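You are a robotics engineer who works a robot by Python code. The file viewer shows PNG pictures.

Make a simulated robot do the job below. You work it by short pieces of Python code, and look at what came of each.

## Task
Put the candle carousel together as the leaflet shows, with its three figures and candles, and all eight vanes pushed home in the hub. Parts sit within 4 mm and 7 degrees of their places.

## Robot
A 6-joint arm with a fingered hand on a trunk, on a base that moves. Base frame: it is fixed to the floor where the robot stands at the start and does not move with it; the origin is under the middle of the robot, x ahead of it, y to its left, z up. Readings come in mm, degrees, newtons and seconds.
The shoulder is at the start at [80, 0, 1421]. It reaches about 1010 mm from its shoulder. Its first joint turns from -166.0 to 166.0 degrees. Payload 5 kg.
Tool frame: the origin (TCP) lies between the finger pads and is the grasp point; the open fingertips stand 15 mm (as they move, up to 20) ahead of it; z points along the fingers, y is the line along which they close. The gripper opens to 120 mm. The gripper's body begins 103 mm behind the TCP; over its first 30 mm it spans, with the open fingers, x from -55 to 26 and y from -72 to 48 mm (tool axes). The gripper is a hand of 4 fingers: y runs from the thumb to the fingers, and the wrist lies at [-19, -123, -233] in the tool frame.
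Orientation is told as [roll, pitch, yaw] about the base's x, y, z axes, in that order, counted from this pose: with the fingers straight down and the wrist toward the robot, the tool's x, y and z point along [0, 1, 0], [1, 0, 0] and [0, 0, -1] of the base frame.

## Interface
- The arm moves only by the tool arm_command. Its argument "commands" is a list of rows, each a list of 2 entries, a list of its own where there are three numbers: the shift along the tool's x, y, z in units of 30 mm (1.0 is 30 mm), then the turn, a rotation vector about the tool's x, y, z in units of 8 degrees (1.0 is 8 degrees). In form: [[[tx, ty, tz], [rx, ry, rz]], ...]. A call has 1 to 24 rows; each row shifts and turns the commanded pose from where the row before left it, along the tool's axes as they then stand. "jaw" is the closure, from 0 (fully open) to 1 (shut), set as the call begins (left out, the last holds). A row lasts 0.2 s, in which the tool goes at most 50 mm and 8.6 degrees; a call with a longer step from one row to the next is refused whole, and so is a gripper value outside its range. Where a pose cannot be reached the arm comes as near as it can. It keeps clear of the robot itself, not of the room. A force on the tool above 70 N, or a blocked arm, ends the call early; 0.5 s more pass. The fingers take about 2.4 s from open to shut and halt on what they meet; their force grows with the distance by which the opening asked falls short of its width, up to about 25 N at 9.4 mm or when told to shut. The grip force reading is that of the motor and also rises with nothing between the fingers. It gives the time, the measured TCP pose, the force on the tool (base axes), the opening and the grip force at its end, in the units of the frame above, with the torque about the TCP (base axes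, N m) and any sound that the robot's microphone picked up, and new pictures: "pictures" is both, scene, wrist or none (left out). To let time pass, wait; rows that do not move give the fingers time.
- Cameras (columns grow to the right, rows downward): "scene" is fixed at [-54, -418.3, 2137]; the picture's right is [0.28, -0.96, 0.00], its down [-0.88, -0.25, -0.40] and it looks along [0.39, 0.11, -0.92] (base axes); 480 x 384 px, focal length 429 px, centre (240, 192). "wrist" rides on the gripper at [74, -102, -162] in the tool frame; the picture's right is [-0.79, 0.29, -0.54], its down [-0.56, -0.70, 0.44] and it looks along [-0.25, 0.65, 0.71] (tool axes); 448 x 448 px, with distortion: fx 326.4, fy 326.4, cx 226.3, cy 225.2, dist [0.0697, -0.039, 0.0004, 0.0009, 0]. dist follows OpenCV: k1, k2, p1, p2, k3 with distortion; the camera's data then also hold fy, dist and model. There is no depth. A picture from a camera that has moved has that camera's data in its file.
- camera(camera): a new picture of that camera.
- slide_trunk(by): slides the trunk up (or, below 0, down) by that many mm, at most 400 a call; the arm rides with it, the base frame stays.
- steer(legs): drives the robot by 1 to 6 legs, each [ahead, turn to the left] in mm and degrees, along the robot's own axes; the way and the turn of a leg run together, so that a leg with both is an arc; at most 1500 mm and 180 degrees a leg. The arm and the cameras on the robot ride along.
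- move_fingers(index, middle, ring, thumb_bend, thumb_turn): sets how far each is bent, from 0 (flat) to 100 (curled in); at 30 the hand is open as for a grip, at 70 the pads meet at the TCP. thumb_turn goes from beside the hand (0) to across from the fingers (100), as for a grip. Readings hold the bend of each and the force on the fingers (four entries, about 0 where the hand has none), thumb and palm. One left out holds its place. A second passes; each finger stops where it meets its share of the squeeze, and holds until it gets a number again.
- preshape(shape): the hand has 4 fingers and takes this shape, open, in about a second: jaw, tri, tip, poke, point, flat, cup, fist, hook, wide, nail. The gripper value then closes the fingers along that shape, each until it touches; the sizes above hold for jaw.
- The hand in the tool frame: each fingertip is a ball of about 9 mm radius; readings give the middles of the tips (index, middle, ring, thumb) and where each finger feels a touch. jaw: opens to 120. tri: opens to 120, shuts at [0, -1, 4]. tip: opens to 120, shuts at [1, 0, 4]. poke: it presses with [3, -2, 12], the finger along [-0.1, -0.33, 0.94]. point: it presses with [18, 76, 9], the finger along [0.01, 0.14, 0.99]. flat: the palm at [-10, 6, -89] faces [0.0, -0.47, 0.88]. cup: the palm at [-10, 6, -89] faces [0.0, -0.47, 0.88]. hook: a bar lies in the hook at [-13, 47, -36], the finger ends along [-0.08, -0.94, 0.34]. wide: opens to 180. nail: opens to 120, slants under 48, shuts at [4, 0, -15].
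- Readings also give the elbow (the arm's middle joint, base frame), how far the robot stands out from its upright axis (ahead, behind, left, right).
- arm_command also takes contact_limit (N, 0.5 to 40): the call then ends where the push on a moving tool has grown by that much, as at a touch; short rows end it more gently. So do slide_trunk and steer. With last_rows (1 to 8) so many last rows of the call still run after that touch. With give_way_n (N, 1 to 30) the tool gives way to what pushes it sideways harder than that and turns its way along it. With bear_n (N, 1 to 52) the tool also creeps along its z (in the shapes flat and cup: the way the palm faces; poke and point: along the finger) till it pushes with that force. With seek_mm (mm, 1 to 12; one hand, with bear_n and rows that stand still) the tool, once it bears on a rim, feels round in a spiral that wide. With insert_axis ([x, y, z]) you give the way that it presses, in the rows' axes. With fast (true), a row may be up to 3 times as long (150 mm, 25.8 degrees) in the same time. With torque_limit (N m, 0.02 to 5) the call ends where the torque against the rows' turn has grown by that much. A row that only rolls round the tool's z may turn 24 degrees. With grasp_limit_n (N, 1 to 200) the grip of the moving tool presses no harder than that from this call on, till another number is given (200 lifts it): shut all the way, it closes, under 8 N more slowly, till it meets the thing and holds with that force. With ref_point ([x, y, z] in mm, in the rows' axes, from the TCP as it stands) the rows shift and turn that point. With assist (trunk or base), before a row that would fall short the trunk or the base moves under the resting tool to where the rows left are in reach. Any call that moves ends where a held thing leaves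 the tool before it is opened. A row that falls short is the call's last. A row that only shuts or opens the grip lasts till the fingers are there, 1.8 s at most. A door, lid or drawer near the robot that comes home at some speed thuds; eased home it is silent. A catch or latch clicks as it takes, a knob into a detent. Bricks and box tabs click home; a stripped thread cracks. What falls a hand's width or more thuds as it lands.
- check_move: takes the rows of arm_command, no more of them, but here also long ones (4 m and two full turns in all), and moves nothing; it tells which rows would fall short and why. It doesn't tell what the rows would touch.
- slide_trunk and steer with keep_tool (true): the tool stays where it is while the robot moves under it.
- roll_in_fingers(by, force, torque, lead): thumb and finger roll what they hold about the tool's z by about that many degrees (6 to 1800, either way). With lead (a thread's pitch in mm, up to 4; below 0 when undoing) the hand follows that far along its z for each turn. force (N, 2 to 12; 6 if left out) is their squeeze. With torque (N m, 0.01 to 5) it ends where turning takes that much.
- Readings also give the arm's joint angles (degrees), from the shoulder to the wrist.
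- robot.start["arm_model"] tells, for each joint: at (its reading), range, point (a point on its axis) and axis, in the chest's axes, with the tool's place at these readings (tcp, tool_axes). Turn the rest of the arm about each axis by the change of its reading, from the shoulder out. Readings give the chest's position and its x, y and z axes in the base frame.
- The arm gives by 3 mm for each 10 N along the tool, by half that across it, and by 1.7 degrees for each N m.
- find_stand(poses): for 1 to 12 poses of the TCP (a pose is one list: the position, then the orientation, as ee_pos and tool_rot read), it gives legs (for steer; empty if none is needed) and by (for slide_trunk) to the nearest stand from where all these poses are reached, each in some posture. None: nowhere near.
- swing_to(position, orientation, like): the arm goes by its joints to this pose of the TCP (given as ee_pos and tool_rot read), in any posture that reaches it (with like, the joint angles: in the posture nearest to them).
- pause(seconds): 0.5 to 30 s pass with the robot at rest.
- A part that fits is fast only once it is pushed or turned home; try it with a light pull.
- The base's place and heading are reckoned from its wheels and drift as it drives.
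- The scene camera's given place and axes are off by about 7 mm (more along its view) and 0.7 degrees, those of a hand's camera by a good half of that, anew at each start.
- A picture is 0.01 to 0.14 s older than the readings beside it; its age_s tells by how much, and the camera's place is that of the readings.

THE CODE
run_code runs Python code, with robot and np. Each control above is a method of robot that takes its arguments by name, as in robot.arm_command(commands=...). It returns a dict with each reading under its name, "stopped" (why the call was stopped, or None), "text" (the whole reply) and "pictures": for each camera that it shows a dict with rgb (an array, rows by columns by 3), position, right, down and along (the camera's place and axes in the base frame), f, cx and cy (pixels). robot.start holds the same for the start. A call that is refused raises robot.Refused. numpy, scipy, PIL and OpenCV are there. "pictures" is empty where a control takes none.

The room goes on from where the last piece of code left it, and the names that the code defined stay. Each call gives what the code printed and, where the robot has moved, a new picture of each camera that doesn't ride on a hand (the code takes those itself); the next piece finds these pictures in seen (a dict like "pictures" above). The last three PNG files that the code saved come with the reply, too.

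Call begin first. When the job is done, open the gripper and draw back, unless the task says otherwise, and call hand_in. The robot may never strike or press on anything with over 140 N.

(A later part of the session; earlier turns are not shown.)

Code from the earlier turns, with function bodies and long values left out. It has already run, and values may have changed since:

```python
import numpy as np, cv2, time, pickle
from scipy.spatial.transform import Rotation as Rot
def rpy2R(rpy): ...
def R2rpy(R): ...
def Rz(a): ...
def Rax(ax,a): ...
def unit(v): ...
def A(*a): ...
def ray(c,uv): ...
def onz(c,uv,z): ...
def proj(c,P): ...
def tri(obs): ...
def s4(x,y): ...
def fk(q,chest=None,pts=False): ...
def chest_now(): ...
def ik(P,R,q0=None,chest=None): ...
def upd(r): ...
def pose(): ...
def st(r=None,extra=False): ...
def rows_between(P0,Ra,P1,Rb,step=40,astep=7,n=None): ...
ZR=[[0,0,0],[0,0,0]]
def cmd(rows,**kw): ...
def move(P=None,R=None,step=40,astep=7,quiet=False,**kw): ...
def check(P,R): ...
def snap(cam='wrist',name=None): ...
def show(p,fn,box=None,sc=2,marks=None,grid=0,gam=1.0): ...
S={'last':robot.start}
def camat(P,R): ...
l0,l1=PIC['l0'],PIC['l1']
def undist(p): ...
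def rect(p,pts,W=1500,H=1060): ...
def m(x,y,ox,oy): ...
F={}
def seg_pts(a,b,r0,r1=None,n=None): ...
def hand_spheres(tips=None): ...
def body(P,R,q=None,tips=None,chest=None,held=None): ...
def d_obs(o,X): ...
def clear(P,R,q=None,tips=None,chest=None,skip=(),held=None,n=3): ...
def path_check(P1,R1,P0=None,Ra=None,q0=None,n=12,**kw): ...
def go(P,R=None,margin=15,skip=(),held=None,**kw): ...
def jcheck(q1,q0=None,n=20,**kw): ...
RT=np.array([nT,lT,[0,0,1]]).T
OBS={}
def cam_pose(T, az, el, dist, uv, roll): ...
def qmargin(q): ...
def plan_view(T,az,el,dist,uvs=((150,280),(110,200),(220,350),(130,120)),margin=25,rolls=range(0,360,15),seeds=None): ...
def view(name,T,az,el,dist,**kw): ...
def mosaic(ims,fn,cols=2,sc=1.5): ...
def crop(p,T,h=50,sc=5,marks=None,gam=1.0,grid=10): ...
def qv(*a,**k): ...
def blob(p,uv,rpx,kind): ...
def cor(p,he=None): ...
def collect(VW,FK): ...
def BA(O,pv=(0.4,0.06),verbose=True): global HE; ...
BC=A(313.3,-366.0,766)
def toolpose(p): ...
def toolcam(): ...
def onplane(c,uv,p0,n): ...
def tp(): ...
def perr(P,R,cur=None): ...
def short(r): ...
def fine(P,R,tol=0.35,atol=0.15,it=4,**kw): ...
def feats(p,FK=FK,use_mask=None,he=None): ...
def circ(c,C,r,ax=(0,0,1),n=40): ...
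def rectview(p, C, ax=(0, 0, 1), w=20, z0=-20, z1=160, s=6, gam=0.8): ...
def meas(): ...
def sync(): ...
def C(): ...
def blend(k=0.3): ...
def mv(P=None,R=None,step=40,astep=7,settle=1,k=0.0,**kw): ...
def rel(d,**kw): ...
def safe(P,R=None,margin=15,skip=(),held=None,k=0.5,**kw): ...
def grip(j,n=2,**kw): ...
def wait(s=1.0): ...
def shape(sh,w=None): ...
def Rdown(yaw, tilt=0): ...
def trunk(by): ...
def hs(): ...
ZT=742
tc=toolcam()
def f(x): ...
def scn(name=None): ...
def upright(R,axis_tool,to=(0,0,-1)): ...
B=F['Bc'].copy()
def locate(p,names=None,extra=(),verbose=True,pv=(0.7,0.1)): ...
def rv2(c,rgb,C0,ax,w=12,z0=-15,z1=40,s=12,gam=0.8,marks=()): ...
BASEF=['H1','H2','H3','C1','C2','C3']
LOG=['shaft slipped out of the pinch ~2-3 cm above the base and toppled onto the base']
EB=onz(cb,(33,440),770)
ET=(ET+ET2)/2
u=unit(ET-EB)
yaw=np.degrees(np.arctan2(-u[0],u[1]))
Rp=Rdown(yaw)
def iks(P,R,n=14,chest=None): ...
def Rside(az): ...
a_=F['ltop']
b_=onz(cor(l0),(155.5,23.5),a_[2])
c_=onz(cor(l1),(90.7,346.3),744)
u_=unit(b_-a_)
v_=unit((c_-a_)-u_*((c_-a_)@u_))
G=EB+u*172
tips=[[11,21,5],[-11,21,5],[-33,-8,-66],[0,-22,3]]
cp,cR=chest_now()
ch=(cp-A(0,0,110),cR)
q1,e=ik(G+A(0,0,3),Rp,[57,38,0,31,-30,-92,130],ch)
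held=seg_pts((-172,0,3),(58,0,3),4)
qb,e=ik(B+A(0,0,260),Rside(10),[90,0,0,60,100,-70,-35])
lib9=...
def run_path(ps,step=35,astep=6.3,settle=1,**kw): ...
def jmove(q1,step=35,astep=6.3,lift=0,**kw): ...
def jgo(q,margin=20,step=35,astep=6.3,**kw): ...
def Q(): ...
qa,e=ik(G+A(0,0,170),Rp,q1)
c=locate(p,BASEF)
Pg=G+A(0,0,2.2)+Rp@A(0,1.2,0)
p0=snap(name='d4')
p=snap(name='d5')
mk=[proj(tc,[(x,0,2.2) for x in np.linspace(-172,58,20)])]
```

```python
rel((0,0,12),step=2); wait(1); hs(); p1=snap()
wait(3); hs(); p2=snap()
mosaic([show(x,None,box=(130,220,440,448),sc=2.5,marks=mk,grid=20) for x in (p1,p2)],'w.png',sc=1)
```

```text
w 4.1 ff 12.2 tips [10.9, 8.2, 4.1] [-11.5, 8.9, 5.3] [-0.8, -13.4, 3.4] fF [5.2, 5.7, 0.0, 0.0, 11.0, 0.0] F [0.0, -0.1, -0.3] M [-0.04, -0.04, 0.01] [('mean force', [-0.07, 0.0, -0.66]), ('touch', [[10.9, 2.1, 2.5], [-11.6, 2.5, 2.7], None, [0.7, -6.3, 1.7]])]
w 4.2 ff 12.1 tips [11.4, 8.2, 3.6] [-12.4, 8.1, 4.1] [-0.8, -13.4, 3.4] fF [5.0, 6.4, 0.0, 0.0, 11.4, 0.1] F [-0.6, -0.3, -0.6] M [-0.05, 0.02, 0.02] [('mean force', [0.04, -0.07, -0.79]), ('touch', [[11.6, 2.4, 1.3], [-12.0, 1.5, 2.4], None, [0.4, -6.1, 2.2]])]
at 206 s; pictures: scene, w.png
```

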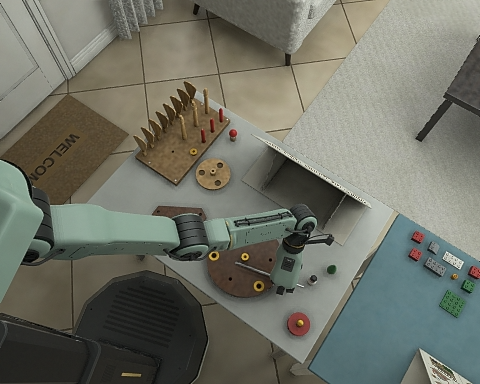

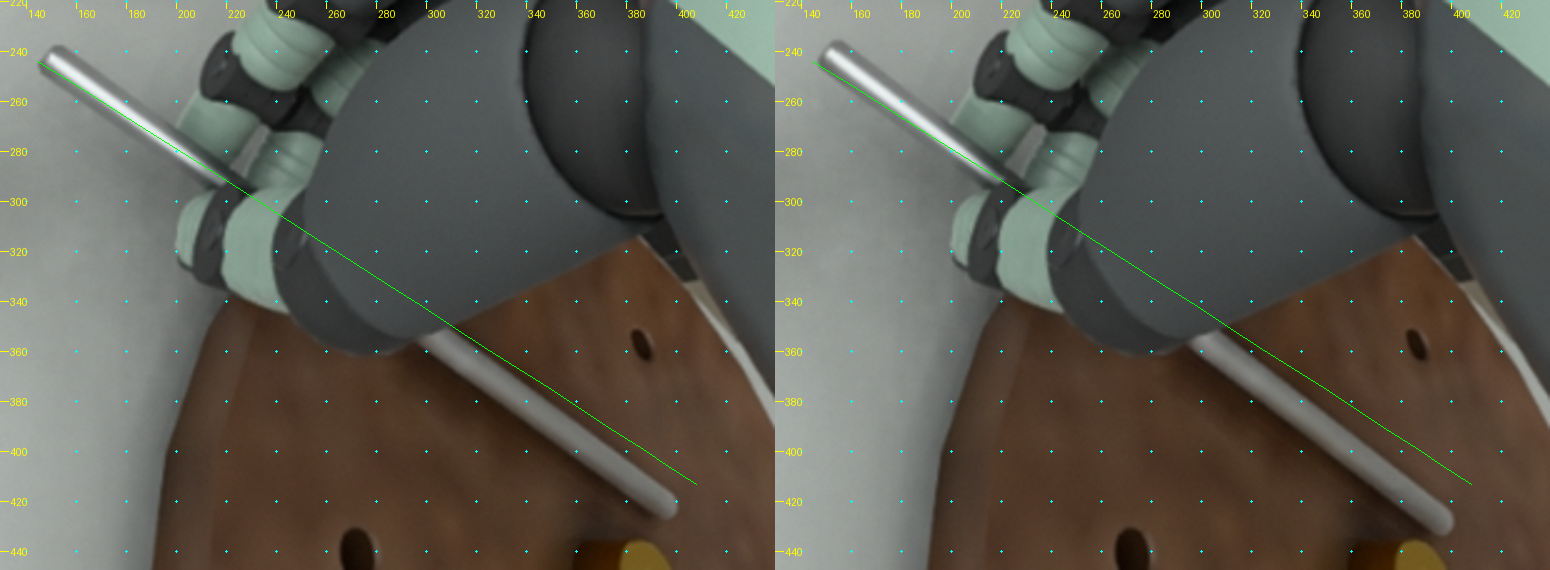

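```python
ims=[]
for i in range(3):
    rel((0,0,7),step=2); wait(1); hs(); ims.append(snap())
wait(2); hs(); ims.append(snap())
mosaic([show(x,None,box=(130,220,440,448),sc=2.3,marks=mk,grid=20) for x in ims],'w.png',sc=1)
```

```text
w 4.3 ff 11.8 tips [11.4, 8.2, 3.6] [-12.4, 8.1, 4.1] [-0.8, -13.4, 3.4] fF [4.5, 6.4, 0.1, 0.0, 10.9, 0.1] F [0.2, 1.3, -1.7] M [0.0, 0.0, -0.01] [('mean force', [-0.05, 0.1, -0.59]), ('touch', [[11.8, 2.5, 1.7], [-11.9, 0.6, 3.7], None, [0.1, -5.7, 1.7]])]
w 2.6 ff 12.3 tips [10.8, 8.2, 4.9] [-11.0, 8.0, 5.2] [-0.8, -13.4, 3.4] fF [4.5, 6.2, 0.0, 0.0, 10.8, 0.0] F [0.7, -0.4, -1.3] M [-0.02, -0.02, -0.01] [('mean force', [0.07, 0.01, -0.57]), ('touch', [[11.0, 1.9, 1.2], [-10.3, 1.3, 2.5], None, [-0.5, -6.6, 1.5]])]
w 3.2 ff 12.4 tips [10.8, 8.2, 4.9] [-12.2, 7.0, 3.8] [-0.8, -13.4, 3.4] fF [4.4, 7.1, 0.1, 0.0, 11.4, 0.0] F [-0.2, 0.2, -1.6] M [-0.01, 0.02, 0.01] [('mean force', [-0.38, 0.05, -0.85]), ('touch', [[11.3, 3.5, -0.3], [-10.8, 1.4, 3.6], None, [-1.6, -6.3, 1.2]])]
w 3.1 ff 12.2 tips [10.3, 6.7, 3.7] [-11.5, 6.5, 3.4] [-0.8, -13.4, 3.4] fF [5.0, 6.2, 0.0, 0.1, 10.4, 0.0] F [-0.1, 0.6, -0.6] M [-0.03, 0.0, 0.0] [('mean force', [-0.18, 0.15, -0.41]), ('touch', [[9.4, 2.0, 0.3], [-9.6, -0.4, 3.4], None, [-0.9, -6.4, 0.7]])]
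at 214 s; pictures: scene, w.png
```

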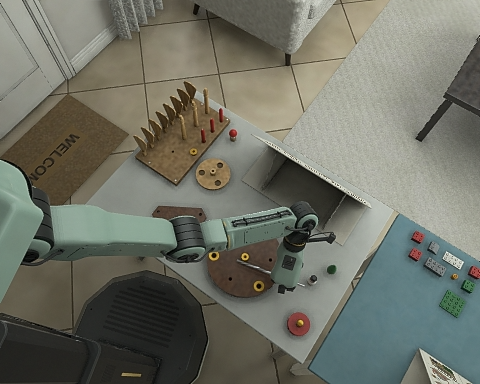

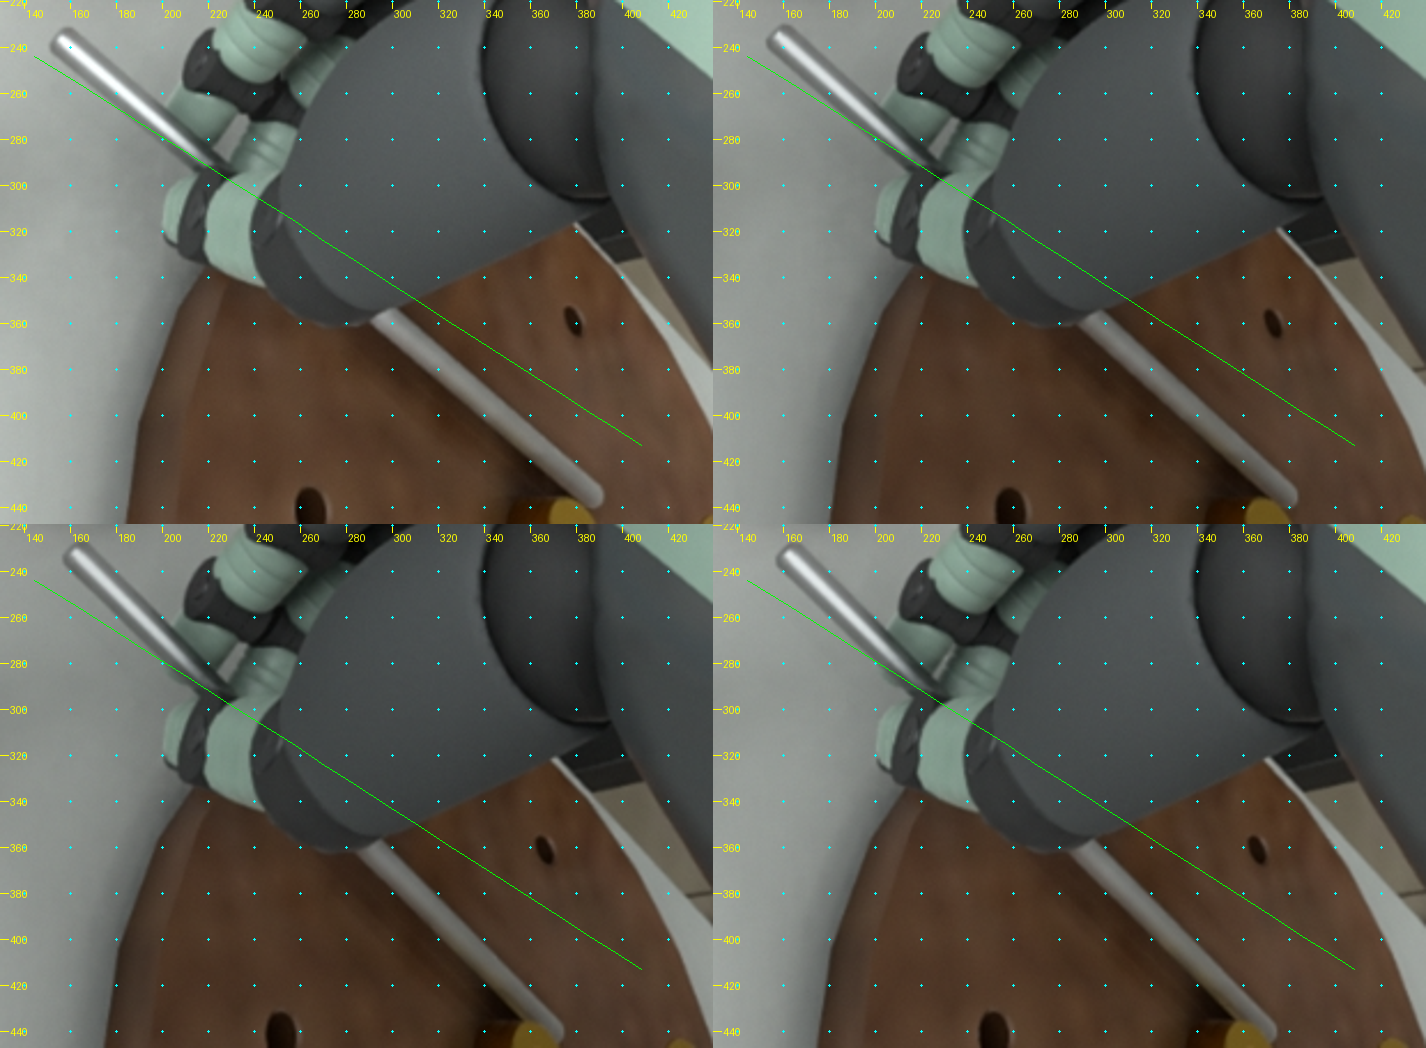

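```python
mv(Pg+A(0,0,-0.7),Rp,step=2.5); wait(1); hs(); p1=snap()
grip(0.9,n=4); wait(1); grip(0.7); wait(2); hs(); p2=snap(name='d6')
mosaic([show(x,None,box=(130,220,440,448),sc=2.3,marks=mk,grid=20) for x in (p1,p2)],'w.png',sc=1)
```

```text
w 0.9 ff 11.7 tips [11.0, 4.6, 3.6] [-11.1, 3.2, 2.8] [0.3, -7.9, 1.3] fF [0.0, 0.0, 0.0, 0.0, 0.0, 0.0] F [0.4, 0.2, -0.2] M [-0.01, 0.02, -0.03] [('mean force', [0.46, -0.03, -0.35])]
w 35.3 ff 0.1 tips [11.2, 26.4, 5.3] [-11.4, 27.3, 4.9] [0.5, -27.9, 3.6] fF [0.1, 0.1, 0.0, 0.0, 0.0, 0.0] F [0.3, -0.1, -0.4] M [0.0, -0.03, -0.01] [('mean force', [0.03, -0.02, -0.06])]
at 224 s; pictures: scene, w.png
```

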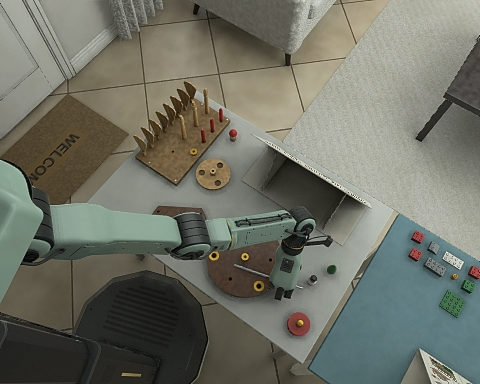

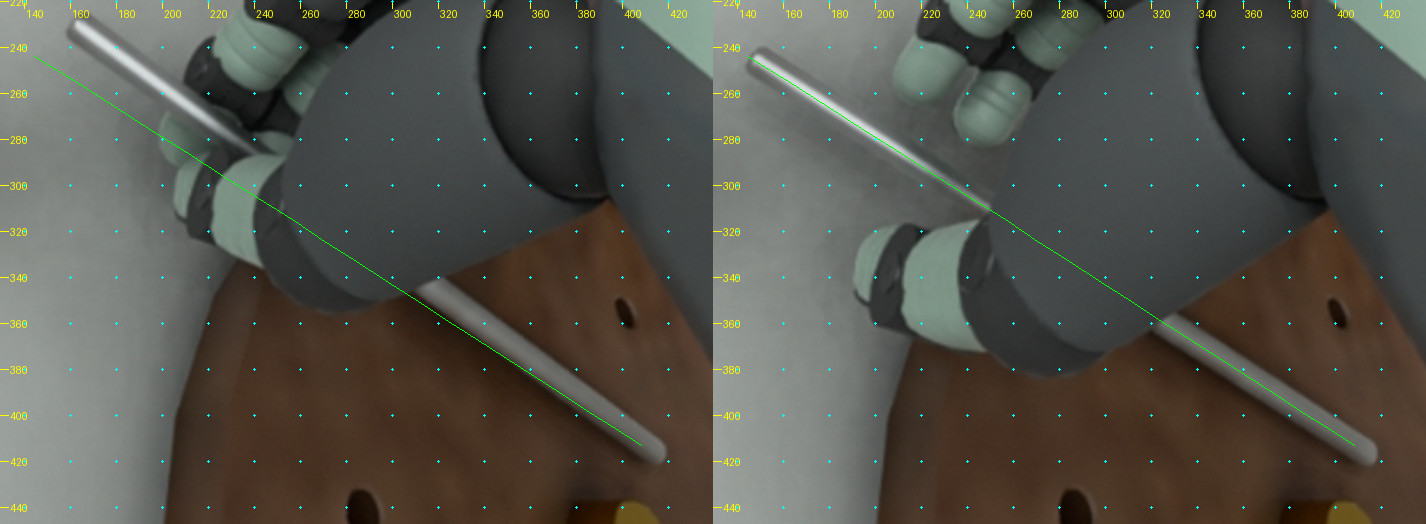

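```python
safe(C()[0]+A(0,0,90),margin=0,skip=('rod',)); shape('tip',36)
G=EB+u*207; Rp=Rdown(yaw-180)
q,e=ik(G+A(0,0,80),Rp,[70,10,0,80,30,-70,-50]); print(q,e,jcheck(q)); jgo(q)
safe(G+A(0,0,30),Rp,margin=8); safe(G+A(0,0,30),Rp,margin=8); wait(.5)
p=snap(name='d7'); c=locate(p,BASEF); st(None,True)
print(clear(G+A(0,0,5),Rp,skip=('rod',)))
show(p,'w.png',sc=2.5,marks=[proj(c,EB+u*np.linspace(90,230,20)[:,None]),proj(c,G)],grid=20)
```

```text
[ 83.25  27.75   0.    65.84  36.44 -87.14 -80.21] 4.015105171850023e-13 (25.2, 'rod', 'f0', 0.4)
locate [-0.49 -0.04  0.25 -0.07  0.02  0.08] {'H2': 0.28, 'C1': 0.27} dP [-0.65  0.73 -0.9 ] dR [0.25 0.   0.02]
t 238.4 pos [271.1, -548.5, 800.1] rot [0.1, -0.2, -2.4] F [0.5, -0.2, 0.2] M [-0.03, -0.03, -0.02] w 37.3 ff 0.0 stop: None
   q [83.3, 29.1, 0.0, 55.1, 37.3, -80.0, -86.0] elbow [107.6, -230.2, 1107.1] tips [[1.3, 25.9, 3.7], [-11.7, -3.3, -54.9], [-33.4, -8.1, -65.3], [0.1, -28.1, 2.4]] fF [0.0, 0.0, 0.0, 0.0, 0.0, 0.1] bend [58.0, 93.0, 95.0, 58.0, 100.0]
    mean force : [0.03, -0.03, -0.06]
[(-10.1, 'snow', 'f2'), (20.3, 'table', 'f0'), (30.4, 'hub', 'th')]
at 238 s; pictures: scene, w.png
```

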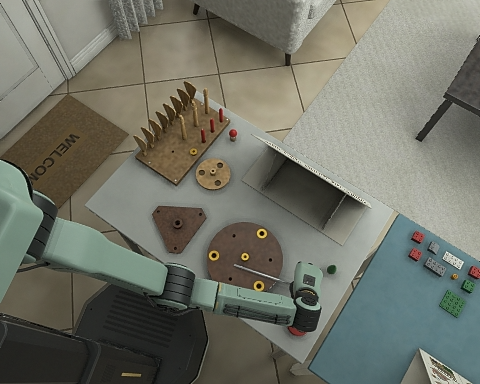

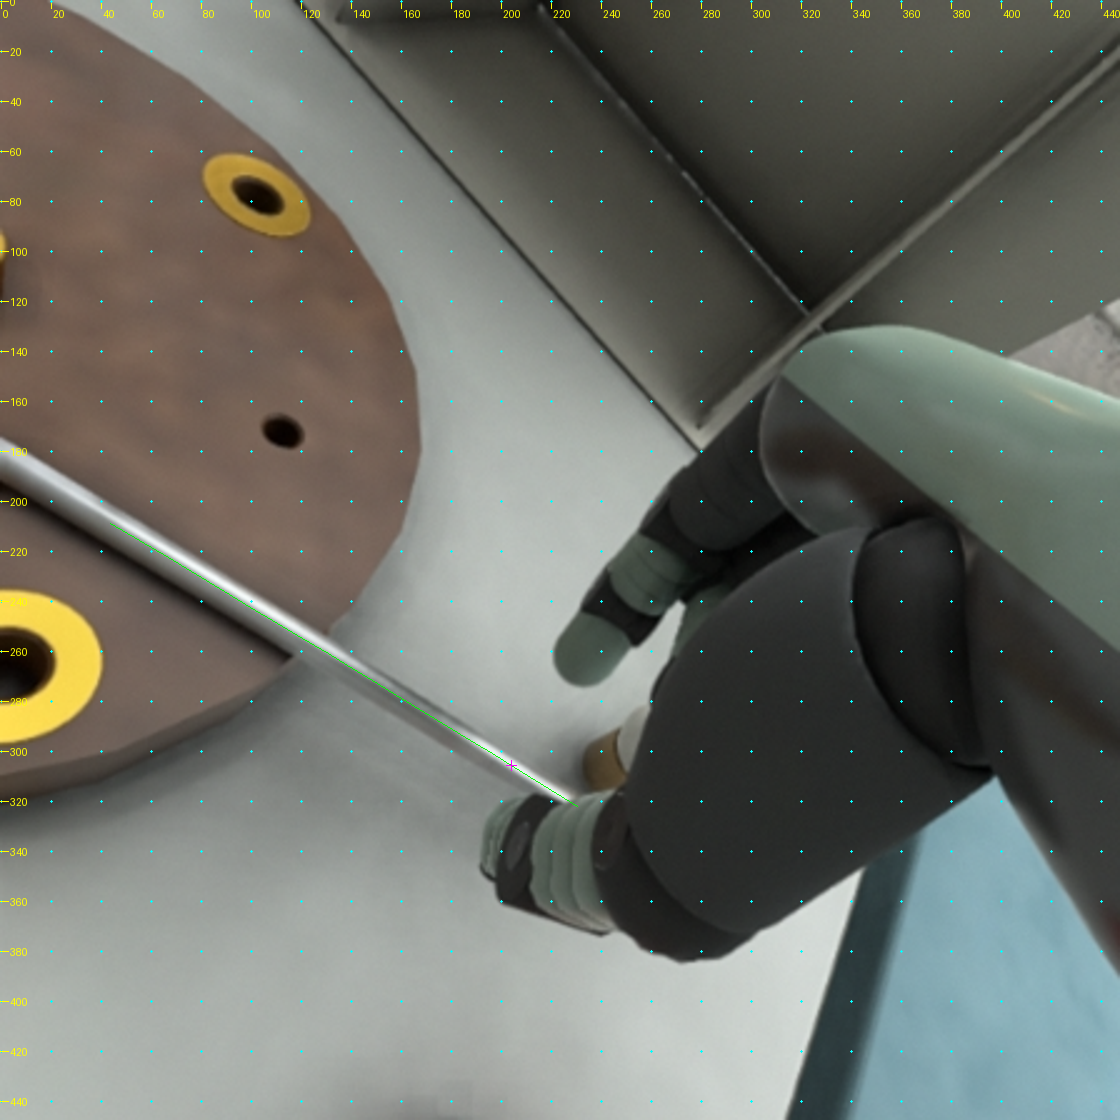

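```python
S['cmd']=(c['P'],c['R'])
G=EB+u*200; T0=A(0.7,0,3.9); Rp=Rdown(yaw-180,-35); Pg=G-Rp@T0+A(0,0,1.0)
q,e=ik(Pg,Rp); print(q,e,clear(Pg,Rp,q,skip=('rod',),n=4))
safe(Pg+A(0,0,25),Rp,margin=5,astep=4); safe(Pg+A(0,0,25),Rp,margin=5); grip(0.78); wait(.5)
p=snap(); c=locate(p,BASEF); S['cmd']=(c['P'],c['R'])
r=mv(Pg,Rp,step=6,contact_limit=3); wait(.5)
p0=snap(name='d8'); c=locate(p0,BASEF)
ax=Rp.T@u; mk=[proj(tc,T0+ax*np.linspace(-110,30,20)[:,None]),proj(tc,T0)]
show(p0,'w.png',sc=2.5,marks=mk,grid=20); print(c['R'].T@(G-c['P']))
```

```text
[  79.96    6.82    0.     78.48   38.72  -50.79 -104.87] 8.629414660350657e-13 [(19.8, 'table', 'f0'), (23.5, 'snow', 'f2'), (29.5, 'base', 'f0'), (44.5, 'hub', 'th')]
locate [ 0.32  0.93  0.29 -0.06  0.03 -0.  ] {'H2': 0.03} dP [-0.69 -1.01  0.18] dR [-0.22  0.08 -0.24]
locate [-0.43  0.81  0.11  0.01 -0.05 -0.07] {'H2': 0.1, 'C3': 4.04} dP [ 0.74 -0.48  0.36] dR [0.01 0.21 0.23]
[ 1.85 -0.75  4.76]
at 245 s; pictures: scene, w.png
```

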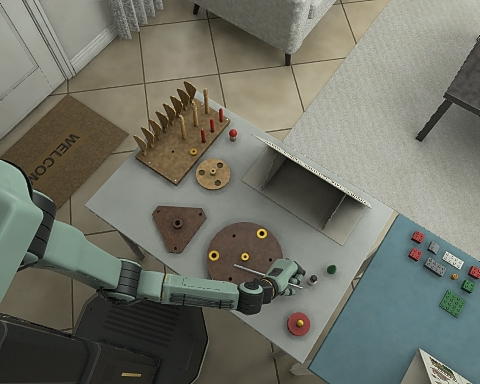

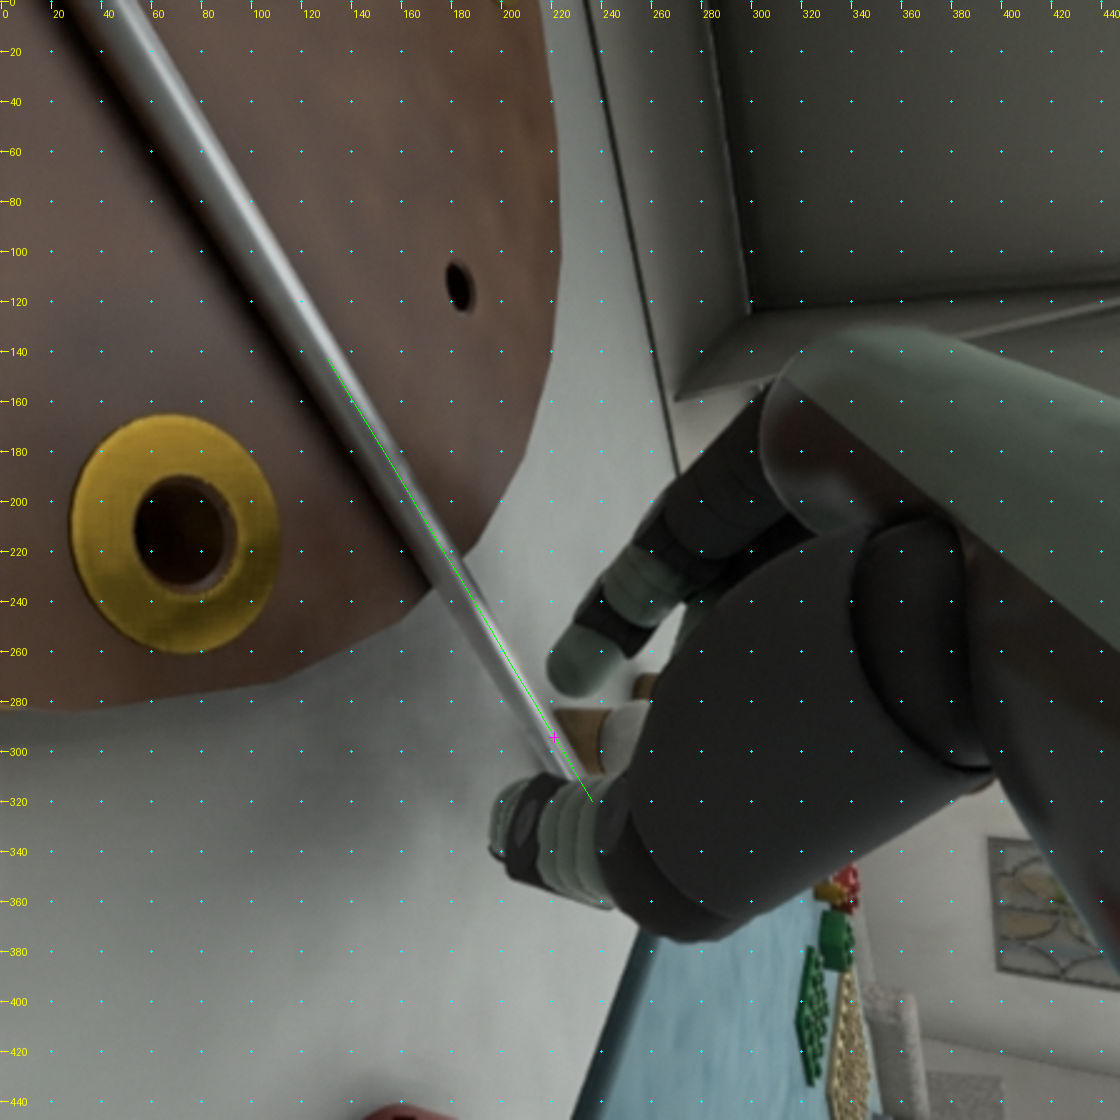

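```python
def touches(n=6):
    T=[];Tp=[]
    for i in range(n):
        r=wait(.5); t=r.get('touch')
        if t and t[0] is not None and t[3] is not None: T.append([t[0],t[3]]); Tp.append([r['fingertips'][0],r['fingertips'][3]])
    if not T: print('no touch'); hs(); return None
    print('touch',np.mean(T,0).round(1).tolist(),'tips',np.mean(Tp,0).round(1).tolist(),'w',r['gripper_width'],'fF',r['finger forces']); return np.mean(T,0)
r=grip(1.0,n=3,grasp_limit_n=8); wait(1.0); T=touches()
p=snap(name='d9'); show(p,'w.png',box=(120,180,320,380),sc=5,marks=mk,grid=10)
```

```text
touch [[2.0, 3.0, 5.2], [1.0, -5.1, 4.1]] tips [[1.8, 9.3, 5.2], [0.8, -14.1, 3.6]] w 5.2 fF [6.6, 0.0, 0.0, 0.0, 6.3, 0.0]
at 251 s; pictures: scene, w.png
```

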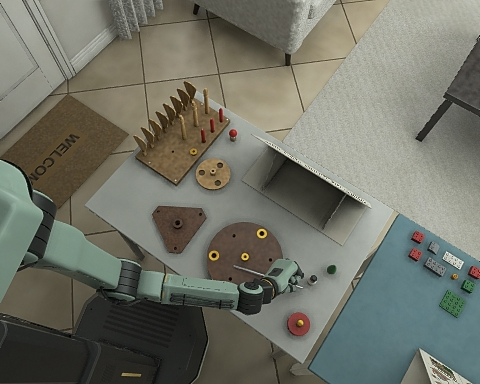

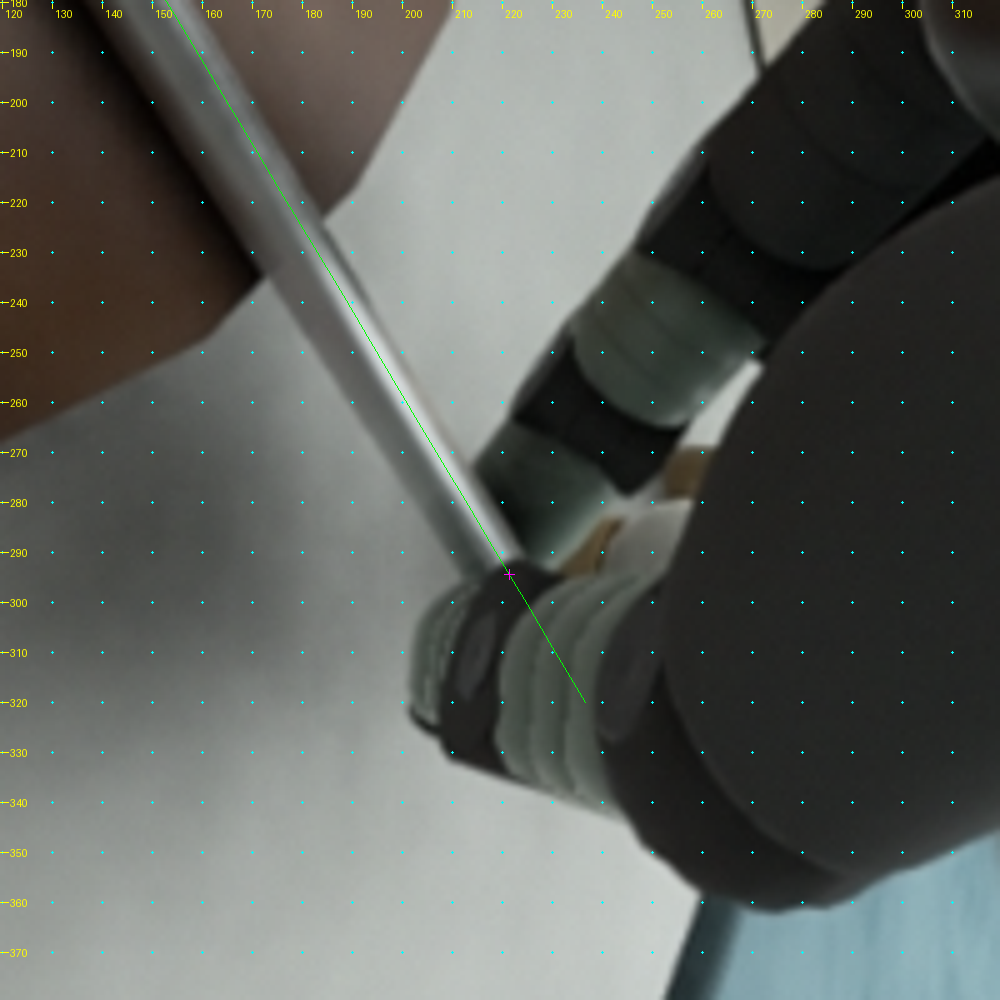

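```python
del OBS['rod']
P0,_=C(); G0=P0+Rp@T0; E0=G0-u*200
def arc(e):
    tl=-35*(1-np.clip((e-20)/70,0,1)); R=Rdown(yaw-180,tl)
    g=E0+200*(u*np.cos(np.radians(e))+A(0,0,1)*np.sin(np.radians(e)))+A(0,0,-3.5*np.sin(np.radians(e))**3)
    return g-R@T0,R
q=Q()
for e in (30,60,90): q,er=ik(*arc(e),q); print(q,er)
run_path([arc(e) for e in np.linspace(0,45,100)],step=7); touches(2); p1=snap()
show(p1,'w.png',sc=2)
```

```text
[ 79.7    5.16   0.    98.92  31.81 -70.03 -88.9 ] 1.8823049138638007e-13
[ 79.25   6.63   0.   112.79  32.56 -94.64 -71.48] 2.8917337768948734e-13
[  77.84    3.63    0.    121.83   38.12 -109.67  -56.71] 1.8596813471050784e-13
t 254.8 pos [272.7, -496.1, 898.7] rot [-25.4, -0.3, -2.6] F [1.2, -0.5, -0.4] M [0.01, -0.02, 0.03] w 0.0 ff 5.2 stop: stopped in row 19: the held thing left the tool; the commanded pose is now the measured one
   q [80.0, 5.9, 0.0, 103.2, 31.8, -78.2, -83.8] elbow [94.2, -78.5, 1042.8] tips [[3.2, 7.0, 5.0], [-11.6, -3.6, -54.9], [-32.6, -8.4, -66.7], [0.2, -9.9, 4.0]] fF [0.1, 0.1, 0.0, 0.0, 0.0, 0.0] bend [69.0, 93.0, 95.0, 70.0, 100.0]
    stopped in row 19 : the held thing left the tool; the commanded pose is now the measured one
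Traceback (most recent call last):
  File "code50", line 10, in <module>
    run_path([arc(e) for e in np.linspace(0,45,100)],step=7); touches(2); p1=snap()
    ~~~~~~~~^^^^^^^^^^^^^^^^^^^^^^^^^^^^^^^^^^^^^^^^^^^^^^^^
RuntimeError: path stopped or short
at 255 s; pictures: scene
```

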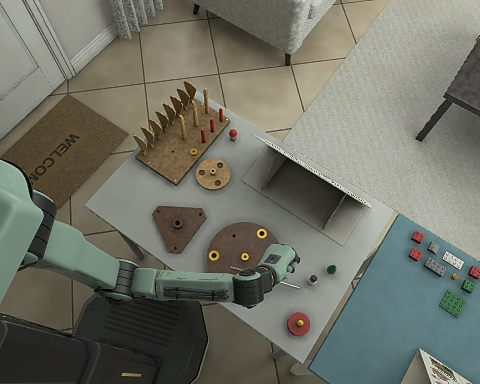

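```python
LOG.append('shaft slipped out again at ~38 deg while being pivoted up, fell back on the base')
sync(); wait(1.5); grip(0.7)
safe(C()[0]+A(0,0,40),Rdown(-20,-10),margin=20); wait(.5)
p=snap(name='e0'); c=locate(p,BASEF); show(p,'w.png',sc=2.2,grid=20)
s1=scn(); show(s1,'s.png',box=(195,210,345,345),sc=6,grid=10)
st(None,True)
cp,cR=chest_now(); print(cp)
Rp=Rdown(177)
for dz in (0,-60):
  ch=(cp+A(0,0,dz),cR); q=A(57,37,0,36,150,95,-52)
  for e in (0,15,30,45,60,75,90):
    R=Rax([1,0,0],-e)@Rp; P=EB+R@A(172,0,-4); q,er=ik(P,R,q,ch); print(dz,e,q,round(er,1),clear(P,R,q,tips,ch,n=1))
```

```text
locate [-0.27  0.46  0.34 -0.1   0.    0.01] {'H2': 0.17, 'C1': 0.17} dP [-1.33 -0.02 -1.05] dR [-0.12  0.14 -0.04]
t 259.4 pos [274.0, -495.3, 937.6] rot [-10.3, 0.1, -20.0] F [0.0, 0.2, 0.7] M [0.0, 0.02, 0.0] w 36.4 ff 0.0 stop: None
   q [78.8, 11.5, 0.0, 105.3, 26.1, -88.2, -56.3] elbow [102.3, -115.9, 1050.1] tips [[1.5, 27.1, 5.7], [-10.6, -4.6, -56.3], [-32.8, -8.3, -65.1], [-0.7, -29.1, 4.1]] fF [0.1, 0.0, 0.1, 0.0, 0.0, 0.0] bend [57.0, 93.0, 95.0, 58.0, 100.0]
    mean force : [0.61, 0.22, 0.04]
[  -0.1    0.2 1442.7]
0 0 [ 57.8   37.19   0.    36.1  150.37  95.9  -51.9 ] 0.0 [(13.8, 'base', 'f1')]
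0 15 [ 53.99  23.34   0.    65.75 143.   101.43 -49.51] 0.0 [(38.0, 'base', 'f1')]
0 30 [ 48.85  14.11   0.    81.95 134.74 100.92 -42.72] 0.0 [(73.1, 'base', 'f1')]
0 45 [ 42.25   6.38   0.    91.37 125.31  99.13 -32.29] 0.0 [(106.2, 'base', 'f1')]
0 60 [ 34.38   0.17   0.    94.7  114.83  98.64 -18.38] 0.0 [(126.2, 'bearing', 'f2')]
0 75 [ 25.99  -3.73   0.    91.95 104.37 101.44  -2.14] 0.0 [(131.9, 'bearing', 'f2')]
0 90 [ 18.34  -4.52   0.    83.12  95.65 107.86  14.96] 0.0 [(114.8, 'tris', 'wrist')]
-60 0 [ 57.8   32.91   0.    54.35 148.87 107.96 -59.11] 0.0 [(13.8, 'base', 'f1')]
-60 15 [ 53.99  22.94   0.    76.43 141.24 109.57 -56.07] 0.0 [(38.0, 'base', 'f1')]
-60 30 [ 48.85  14.79   0.    91.09 132.93 107.73 -50.03] 0.0 [(73.1, 'base', 'f1')]
-60 45 [ 42.24   7.29   0.   100.35 123.58 104.73 -40.63] 0.0 [(106.2, 'base', 'f1')]
-60 60 [ 34.38   0.67   0.   104.23 113.1  102.72 -27.69] 0.0 [(126.2, 'bearing', 'f2')]
-60 75 [ 25.99  -4.21   0.   102.53 102.17 103.76 -12.21] 0.0 [(131.9, 'bearing', 'f2')]
-60 90 [ 18.34  -6.42   0.    95.34  92.26 108.58   4.12] 0.0 [(114.8, 'tris', 'wrist')]
at 259 s; pictures: scene, w.png, s.png
```

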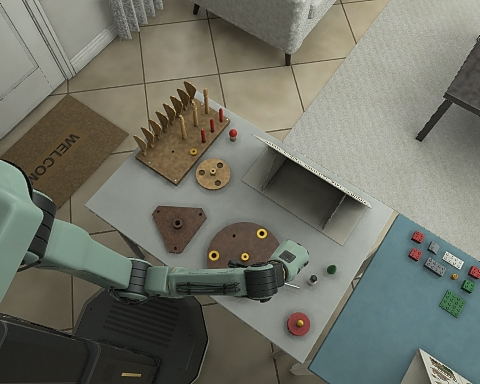

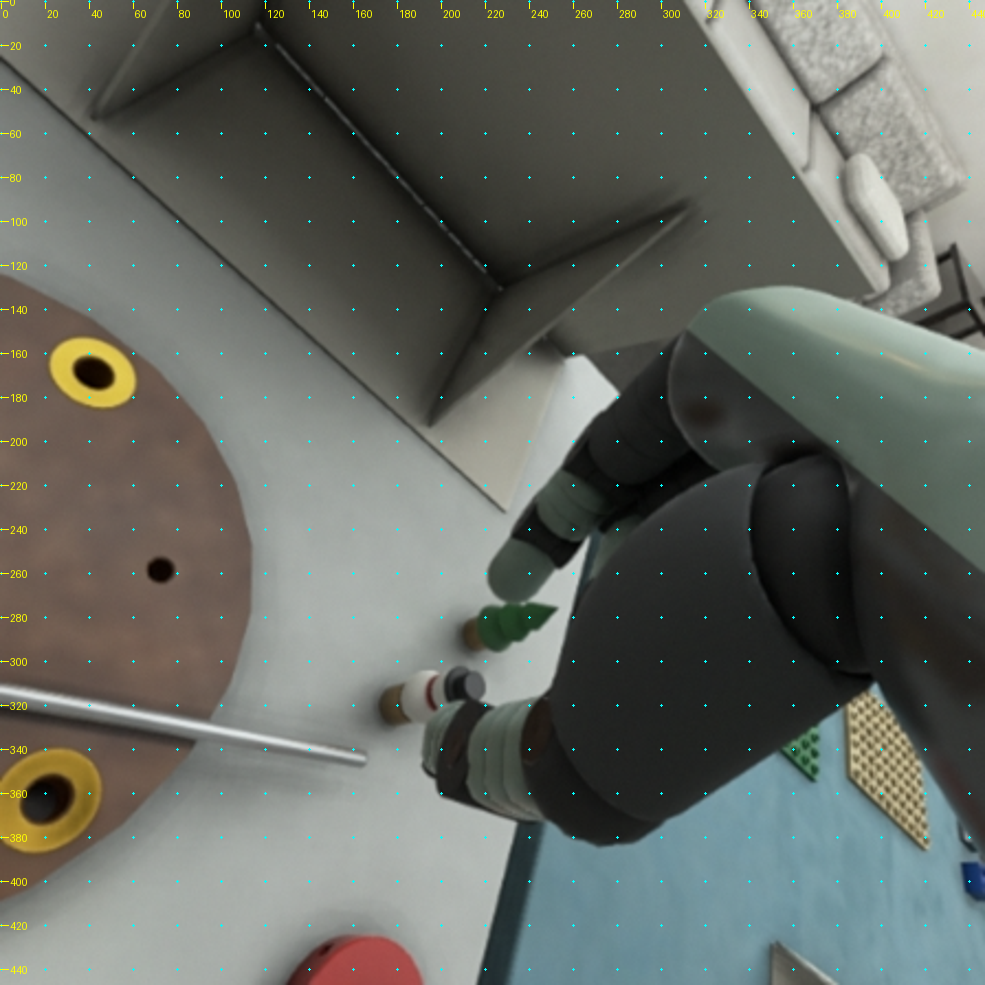

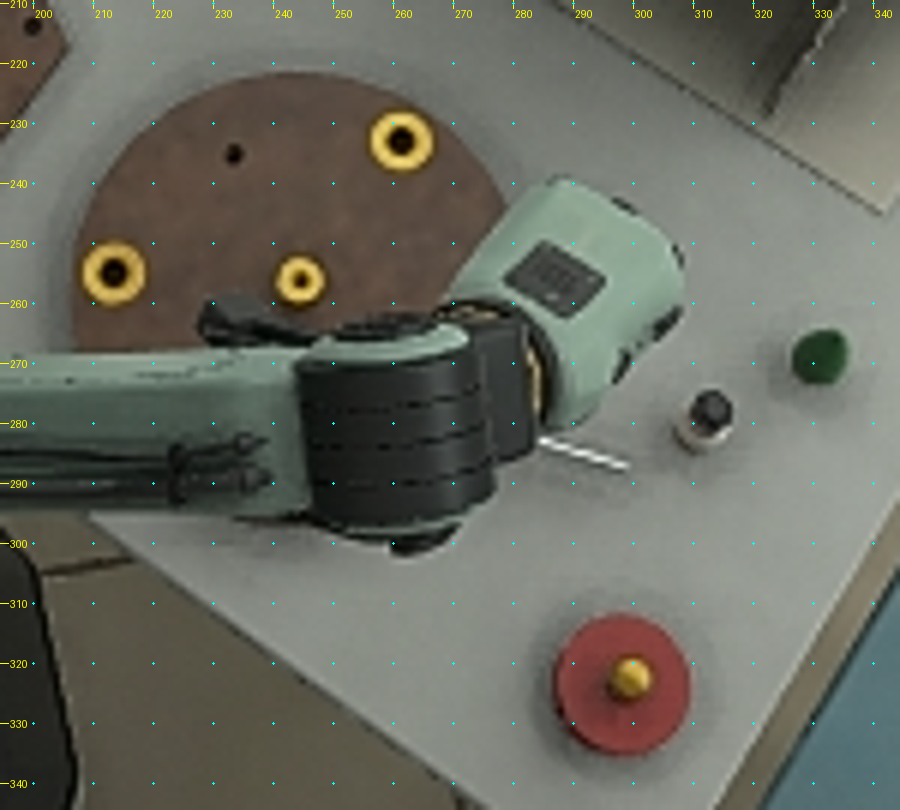

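```python
ET=onz(c,(165.5,344.5),771); E2=onz(c,(5,314.3),771); u=unit(ET-E2); EB=ET-u*230.5; print(ET,EB,u)
t=np.arange(100,200); rr=np.linalg.norm((EB+t[:,None]*u-BC)[:,:2],axis=1); print('edge',t[np.argmin(abs(rr-126))])
OBS['rod']=('box',(EB+ET)/2,np.array([u,np.cross([0,0,1],u),[0,0,1]]).T,A(116,4,4))
def flip(qA,sign):
    qB=np.array(qA,float); qB[5]=abs(qA[5])*sign; P,R=fk(qB)
    r=upd(robot.swing_to(position=list(map(float,P)),orientation=list(map(float,R2rpy(R))),like=list(map(float,qB)))); sync(); st(r,True)
qA=A(72,20,0,95,90,-18,-55); print(jcheck(qA),fk(qA)[0])
jgo(qA); flip(qA,+1)
```

```text
[ 265.91 -560.47  771.  ] [ 271.97 -330.05  771.  ] [-0.03 -1.    0.  ]
edge 154
(107.2, 'leaflet', 'f0', 0.4) [ 415.86 -650.7  1260.12]
t 264.9 pos [270.6, -721.2, 1270.3] rot [82.2, -50.9, -151.2] F [0.0, -0.5, -0.6] M [-0.01, 0.0, 0.0] w 36.4 ff 0.1 stop: None
   q [72.1, 19.9, 0.0, 95.2, 91.0, 17.8, -56.2] elbow [136.2, -163.8, 1074.9] tips [[1.5, 27.1, 5.7], [-10.6, -4.6, -56.3], [-32.8, -8.3, -65.1], [-0.7, -29.1, 4.1]] fF [0.0, 0.1, 0.1, 0.0, 0.0, 0.1] bend [57.0, 93.0, 95.0, 58.0, 100.0]
at 265 s; pictures: scene
```

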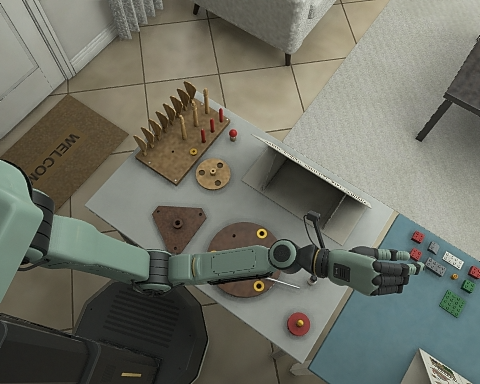

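```python
shape('tri',34)
yaw=np.degrees(np.arctan2(-u[0],u[1])); Rp=Rdown(yaw); LG=181; G=EB+u*LG
qa,e=ik(G+A(0,0,70),Rp,[57,33,0,55,149,108,-59]); print(qa,e,jcheck(qa))
qm=A(66,28,0,80,125,85,-58); print(jcheck(qm),jcheck(qa,qm))
jgo(qm); jgo(qa)
safe(G+A(0,0,30),Rp,margin=8); safe(G+A(0,0,30),Rp,margin=8); wait(.5)
p=snap(name='e1'); c=locate(p,BASEF); st(None,True)
show(p,'w.png',box=(110,220,448,448),sc=4,marks=[proj(c,EB+u*np.linspace(0,230,20)[:,None]),proj(c,G)],grid=20)
```

```text
[ 57.88  31.35   0.    58.25 147.96 109.13 -61.81] 7.627963743518295e-12 (42.0, 'snow', 'th', 0.9)
(152.5, 'blueleaf', 'f0', 0.85) (51.4, 'snow', 'th', 0.85)
locate [ 0.32 -0.57  0.08  0.06  0.03 -0.04] {'H3': 0.04} dP [-0.73 -1.15 -0.01] dR [ 0.08 -0.03  0.18]
t 276.0 pos [268.0, -512.0, 800.9] rot [-0.1, -0.1, 178.8] F [0.3, -0.6, 0.2] M [0.02, 0.0, -0.03] w 33.0 ff 0.1 stop: None
   q [57.9, 33.1, 0.0, 48.4, 149.1, 102.1, -57.7] elbow [213.8, -213.5, 1121.4] tips [[11.6, 26.1, 4.8], [-10.5, 25.7, 4.9], [-33.4, -7.9, -65.4], [-0.8, -28.3, 4.1]] fF [0.0, 0.1, 0.0, 0.0, 0.0, 0.0] bend [59.0, 59.0, 95.0, 59.0, 100.0]
    mean force : [-0.14, -0.25, 0.13]
at 276 s; pictures: scene, w.png
```

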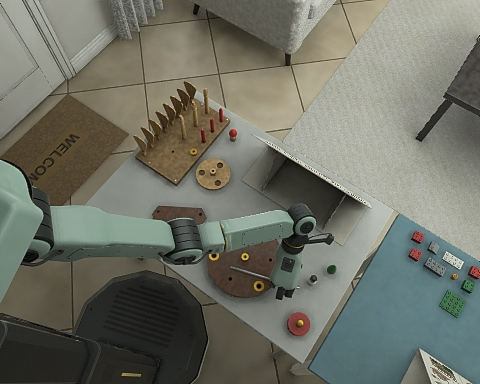

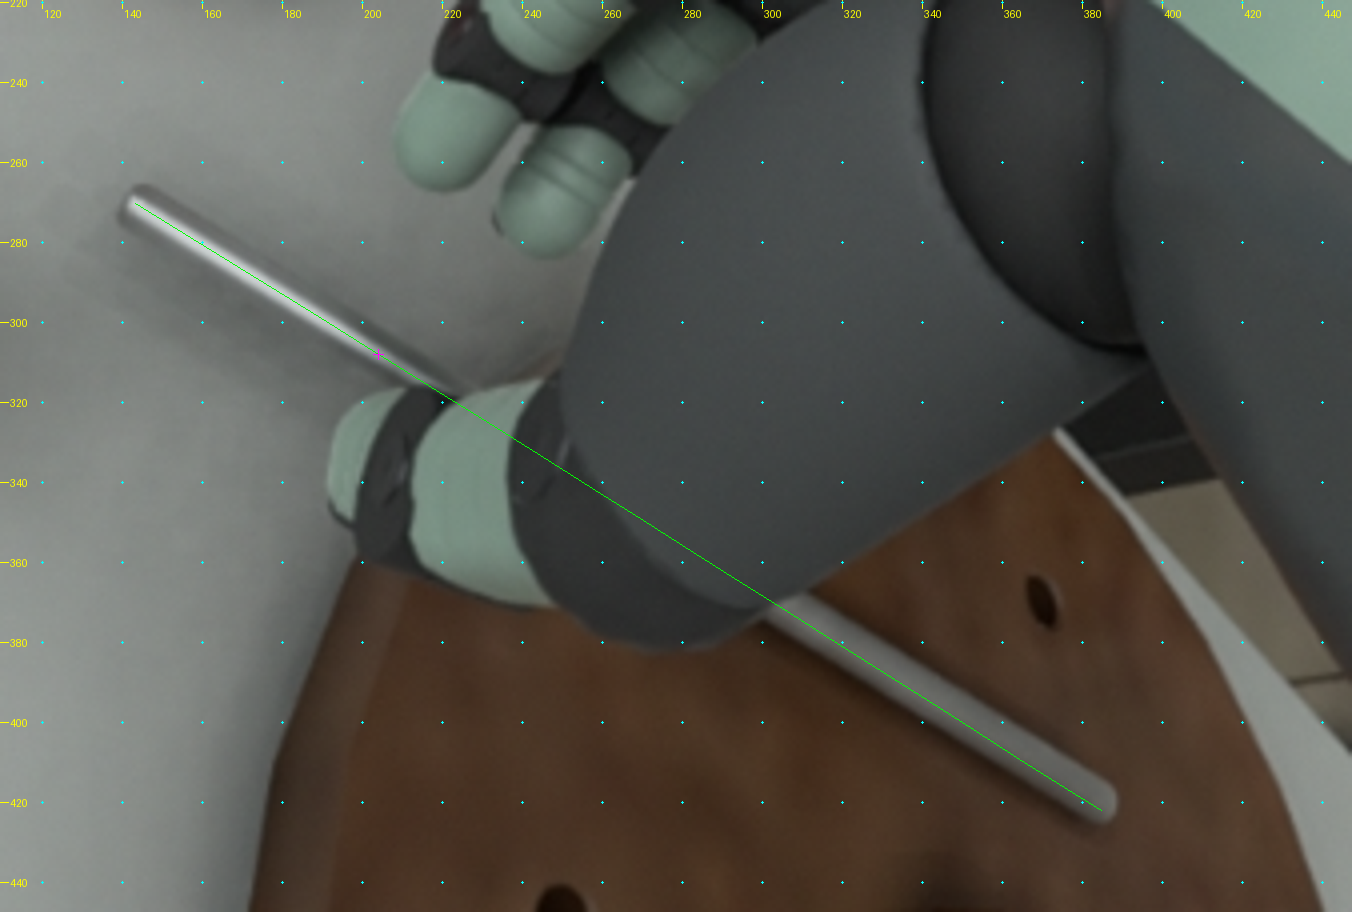

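```python
S['cmd']=(c['P'],c['R'])
EB=onz(c,(383.8,420),771); ET=onz(c,(142.3,270),771); u=unit(ET-EB); print(np.linalg.norm(ET-EB))
yaw=np.degrees(np.arctan2(-u[0],u[1])); Rp=Rdown(yaw); G=EB+u*LG
grip(0.8); wait(.5)
Pg=G-Rp@A(0,-1.3,3.8)
r=mv(Pg,Rp,step=8,contact_limit=4); wait(.5); print(meas()[0]-Pg)
def touches(n=6,idx=(0,3)):
    T=[];Tp=[];Fm=[]
    for i in range(n):
        r=wait(.5); t=r.get('touch'); Fm.append(r['mean force'])
        if t and all(t[j] is not None for j in idx): T.append([t[j] for j in idx]); Tp.append([r['fingertips'][j] for j in idx])
    if not T: print('no touch'); hs(); return None
    print('touch',np.mean(T,0).round(1).tolist(),'tips',np.mean(Tp,0).round(1).tolist(),'w',r['gripper_width'],'fF',r['finger forces'],'Fm',np.mean(Fm,0)); return np.mean(T,0)
r=grip(1.0,n=3,grasp_limit_n=10); wait(1.0); T=touches(8,(0,1,3))
p=snap(name='e2'); mk=[proj(tc,[(x,-1.3,3.8) for x in np.linspace(-LG,230-LG,20)])]
show(p,'w.png',box=(130,220,448,448),sc=4,marks=mk,grid=20)
```

```text
229.56907087279464
[1.98 1.75 0.08]
touch [[11.3, 4.0, 4.8], [-11.0, 5.1, 5.1], [0.2, -3.1, 4.9]] tips [[11.0, 10.5, 5.2], [-10.9, 11.8, 5.1], [-0.1, -11.3, 3.6]] w 3.1 fF [4.3, 4.8, 0.0, 0.0, 9.0, 0.1] Fm [-0.03 -0.1   0.  ]
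at 287 s; pictures: scene, w.png
```

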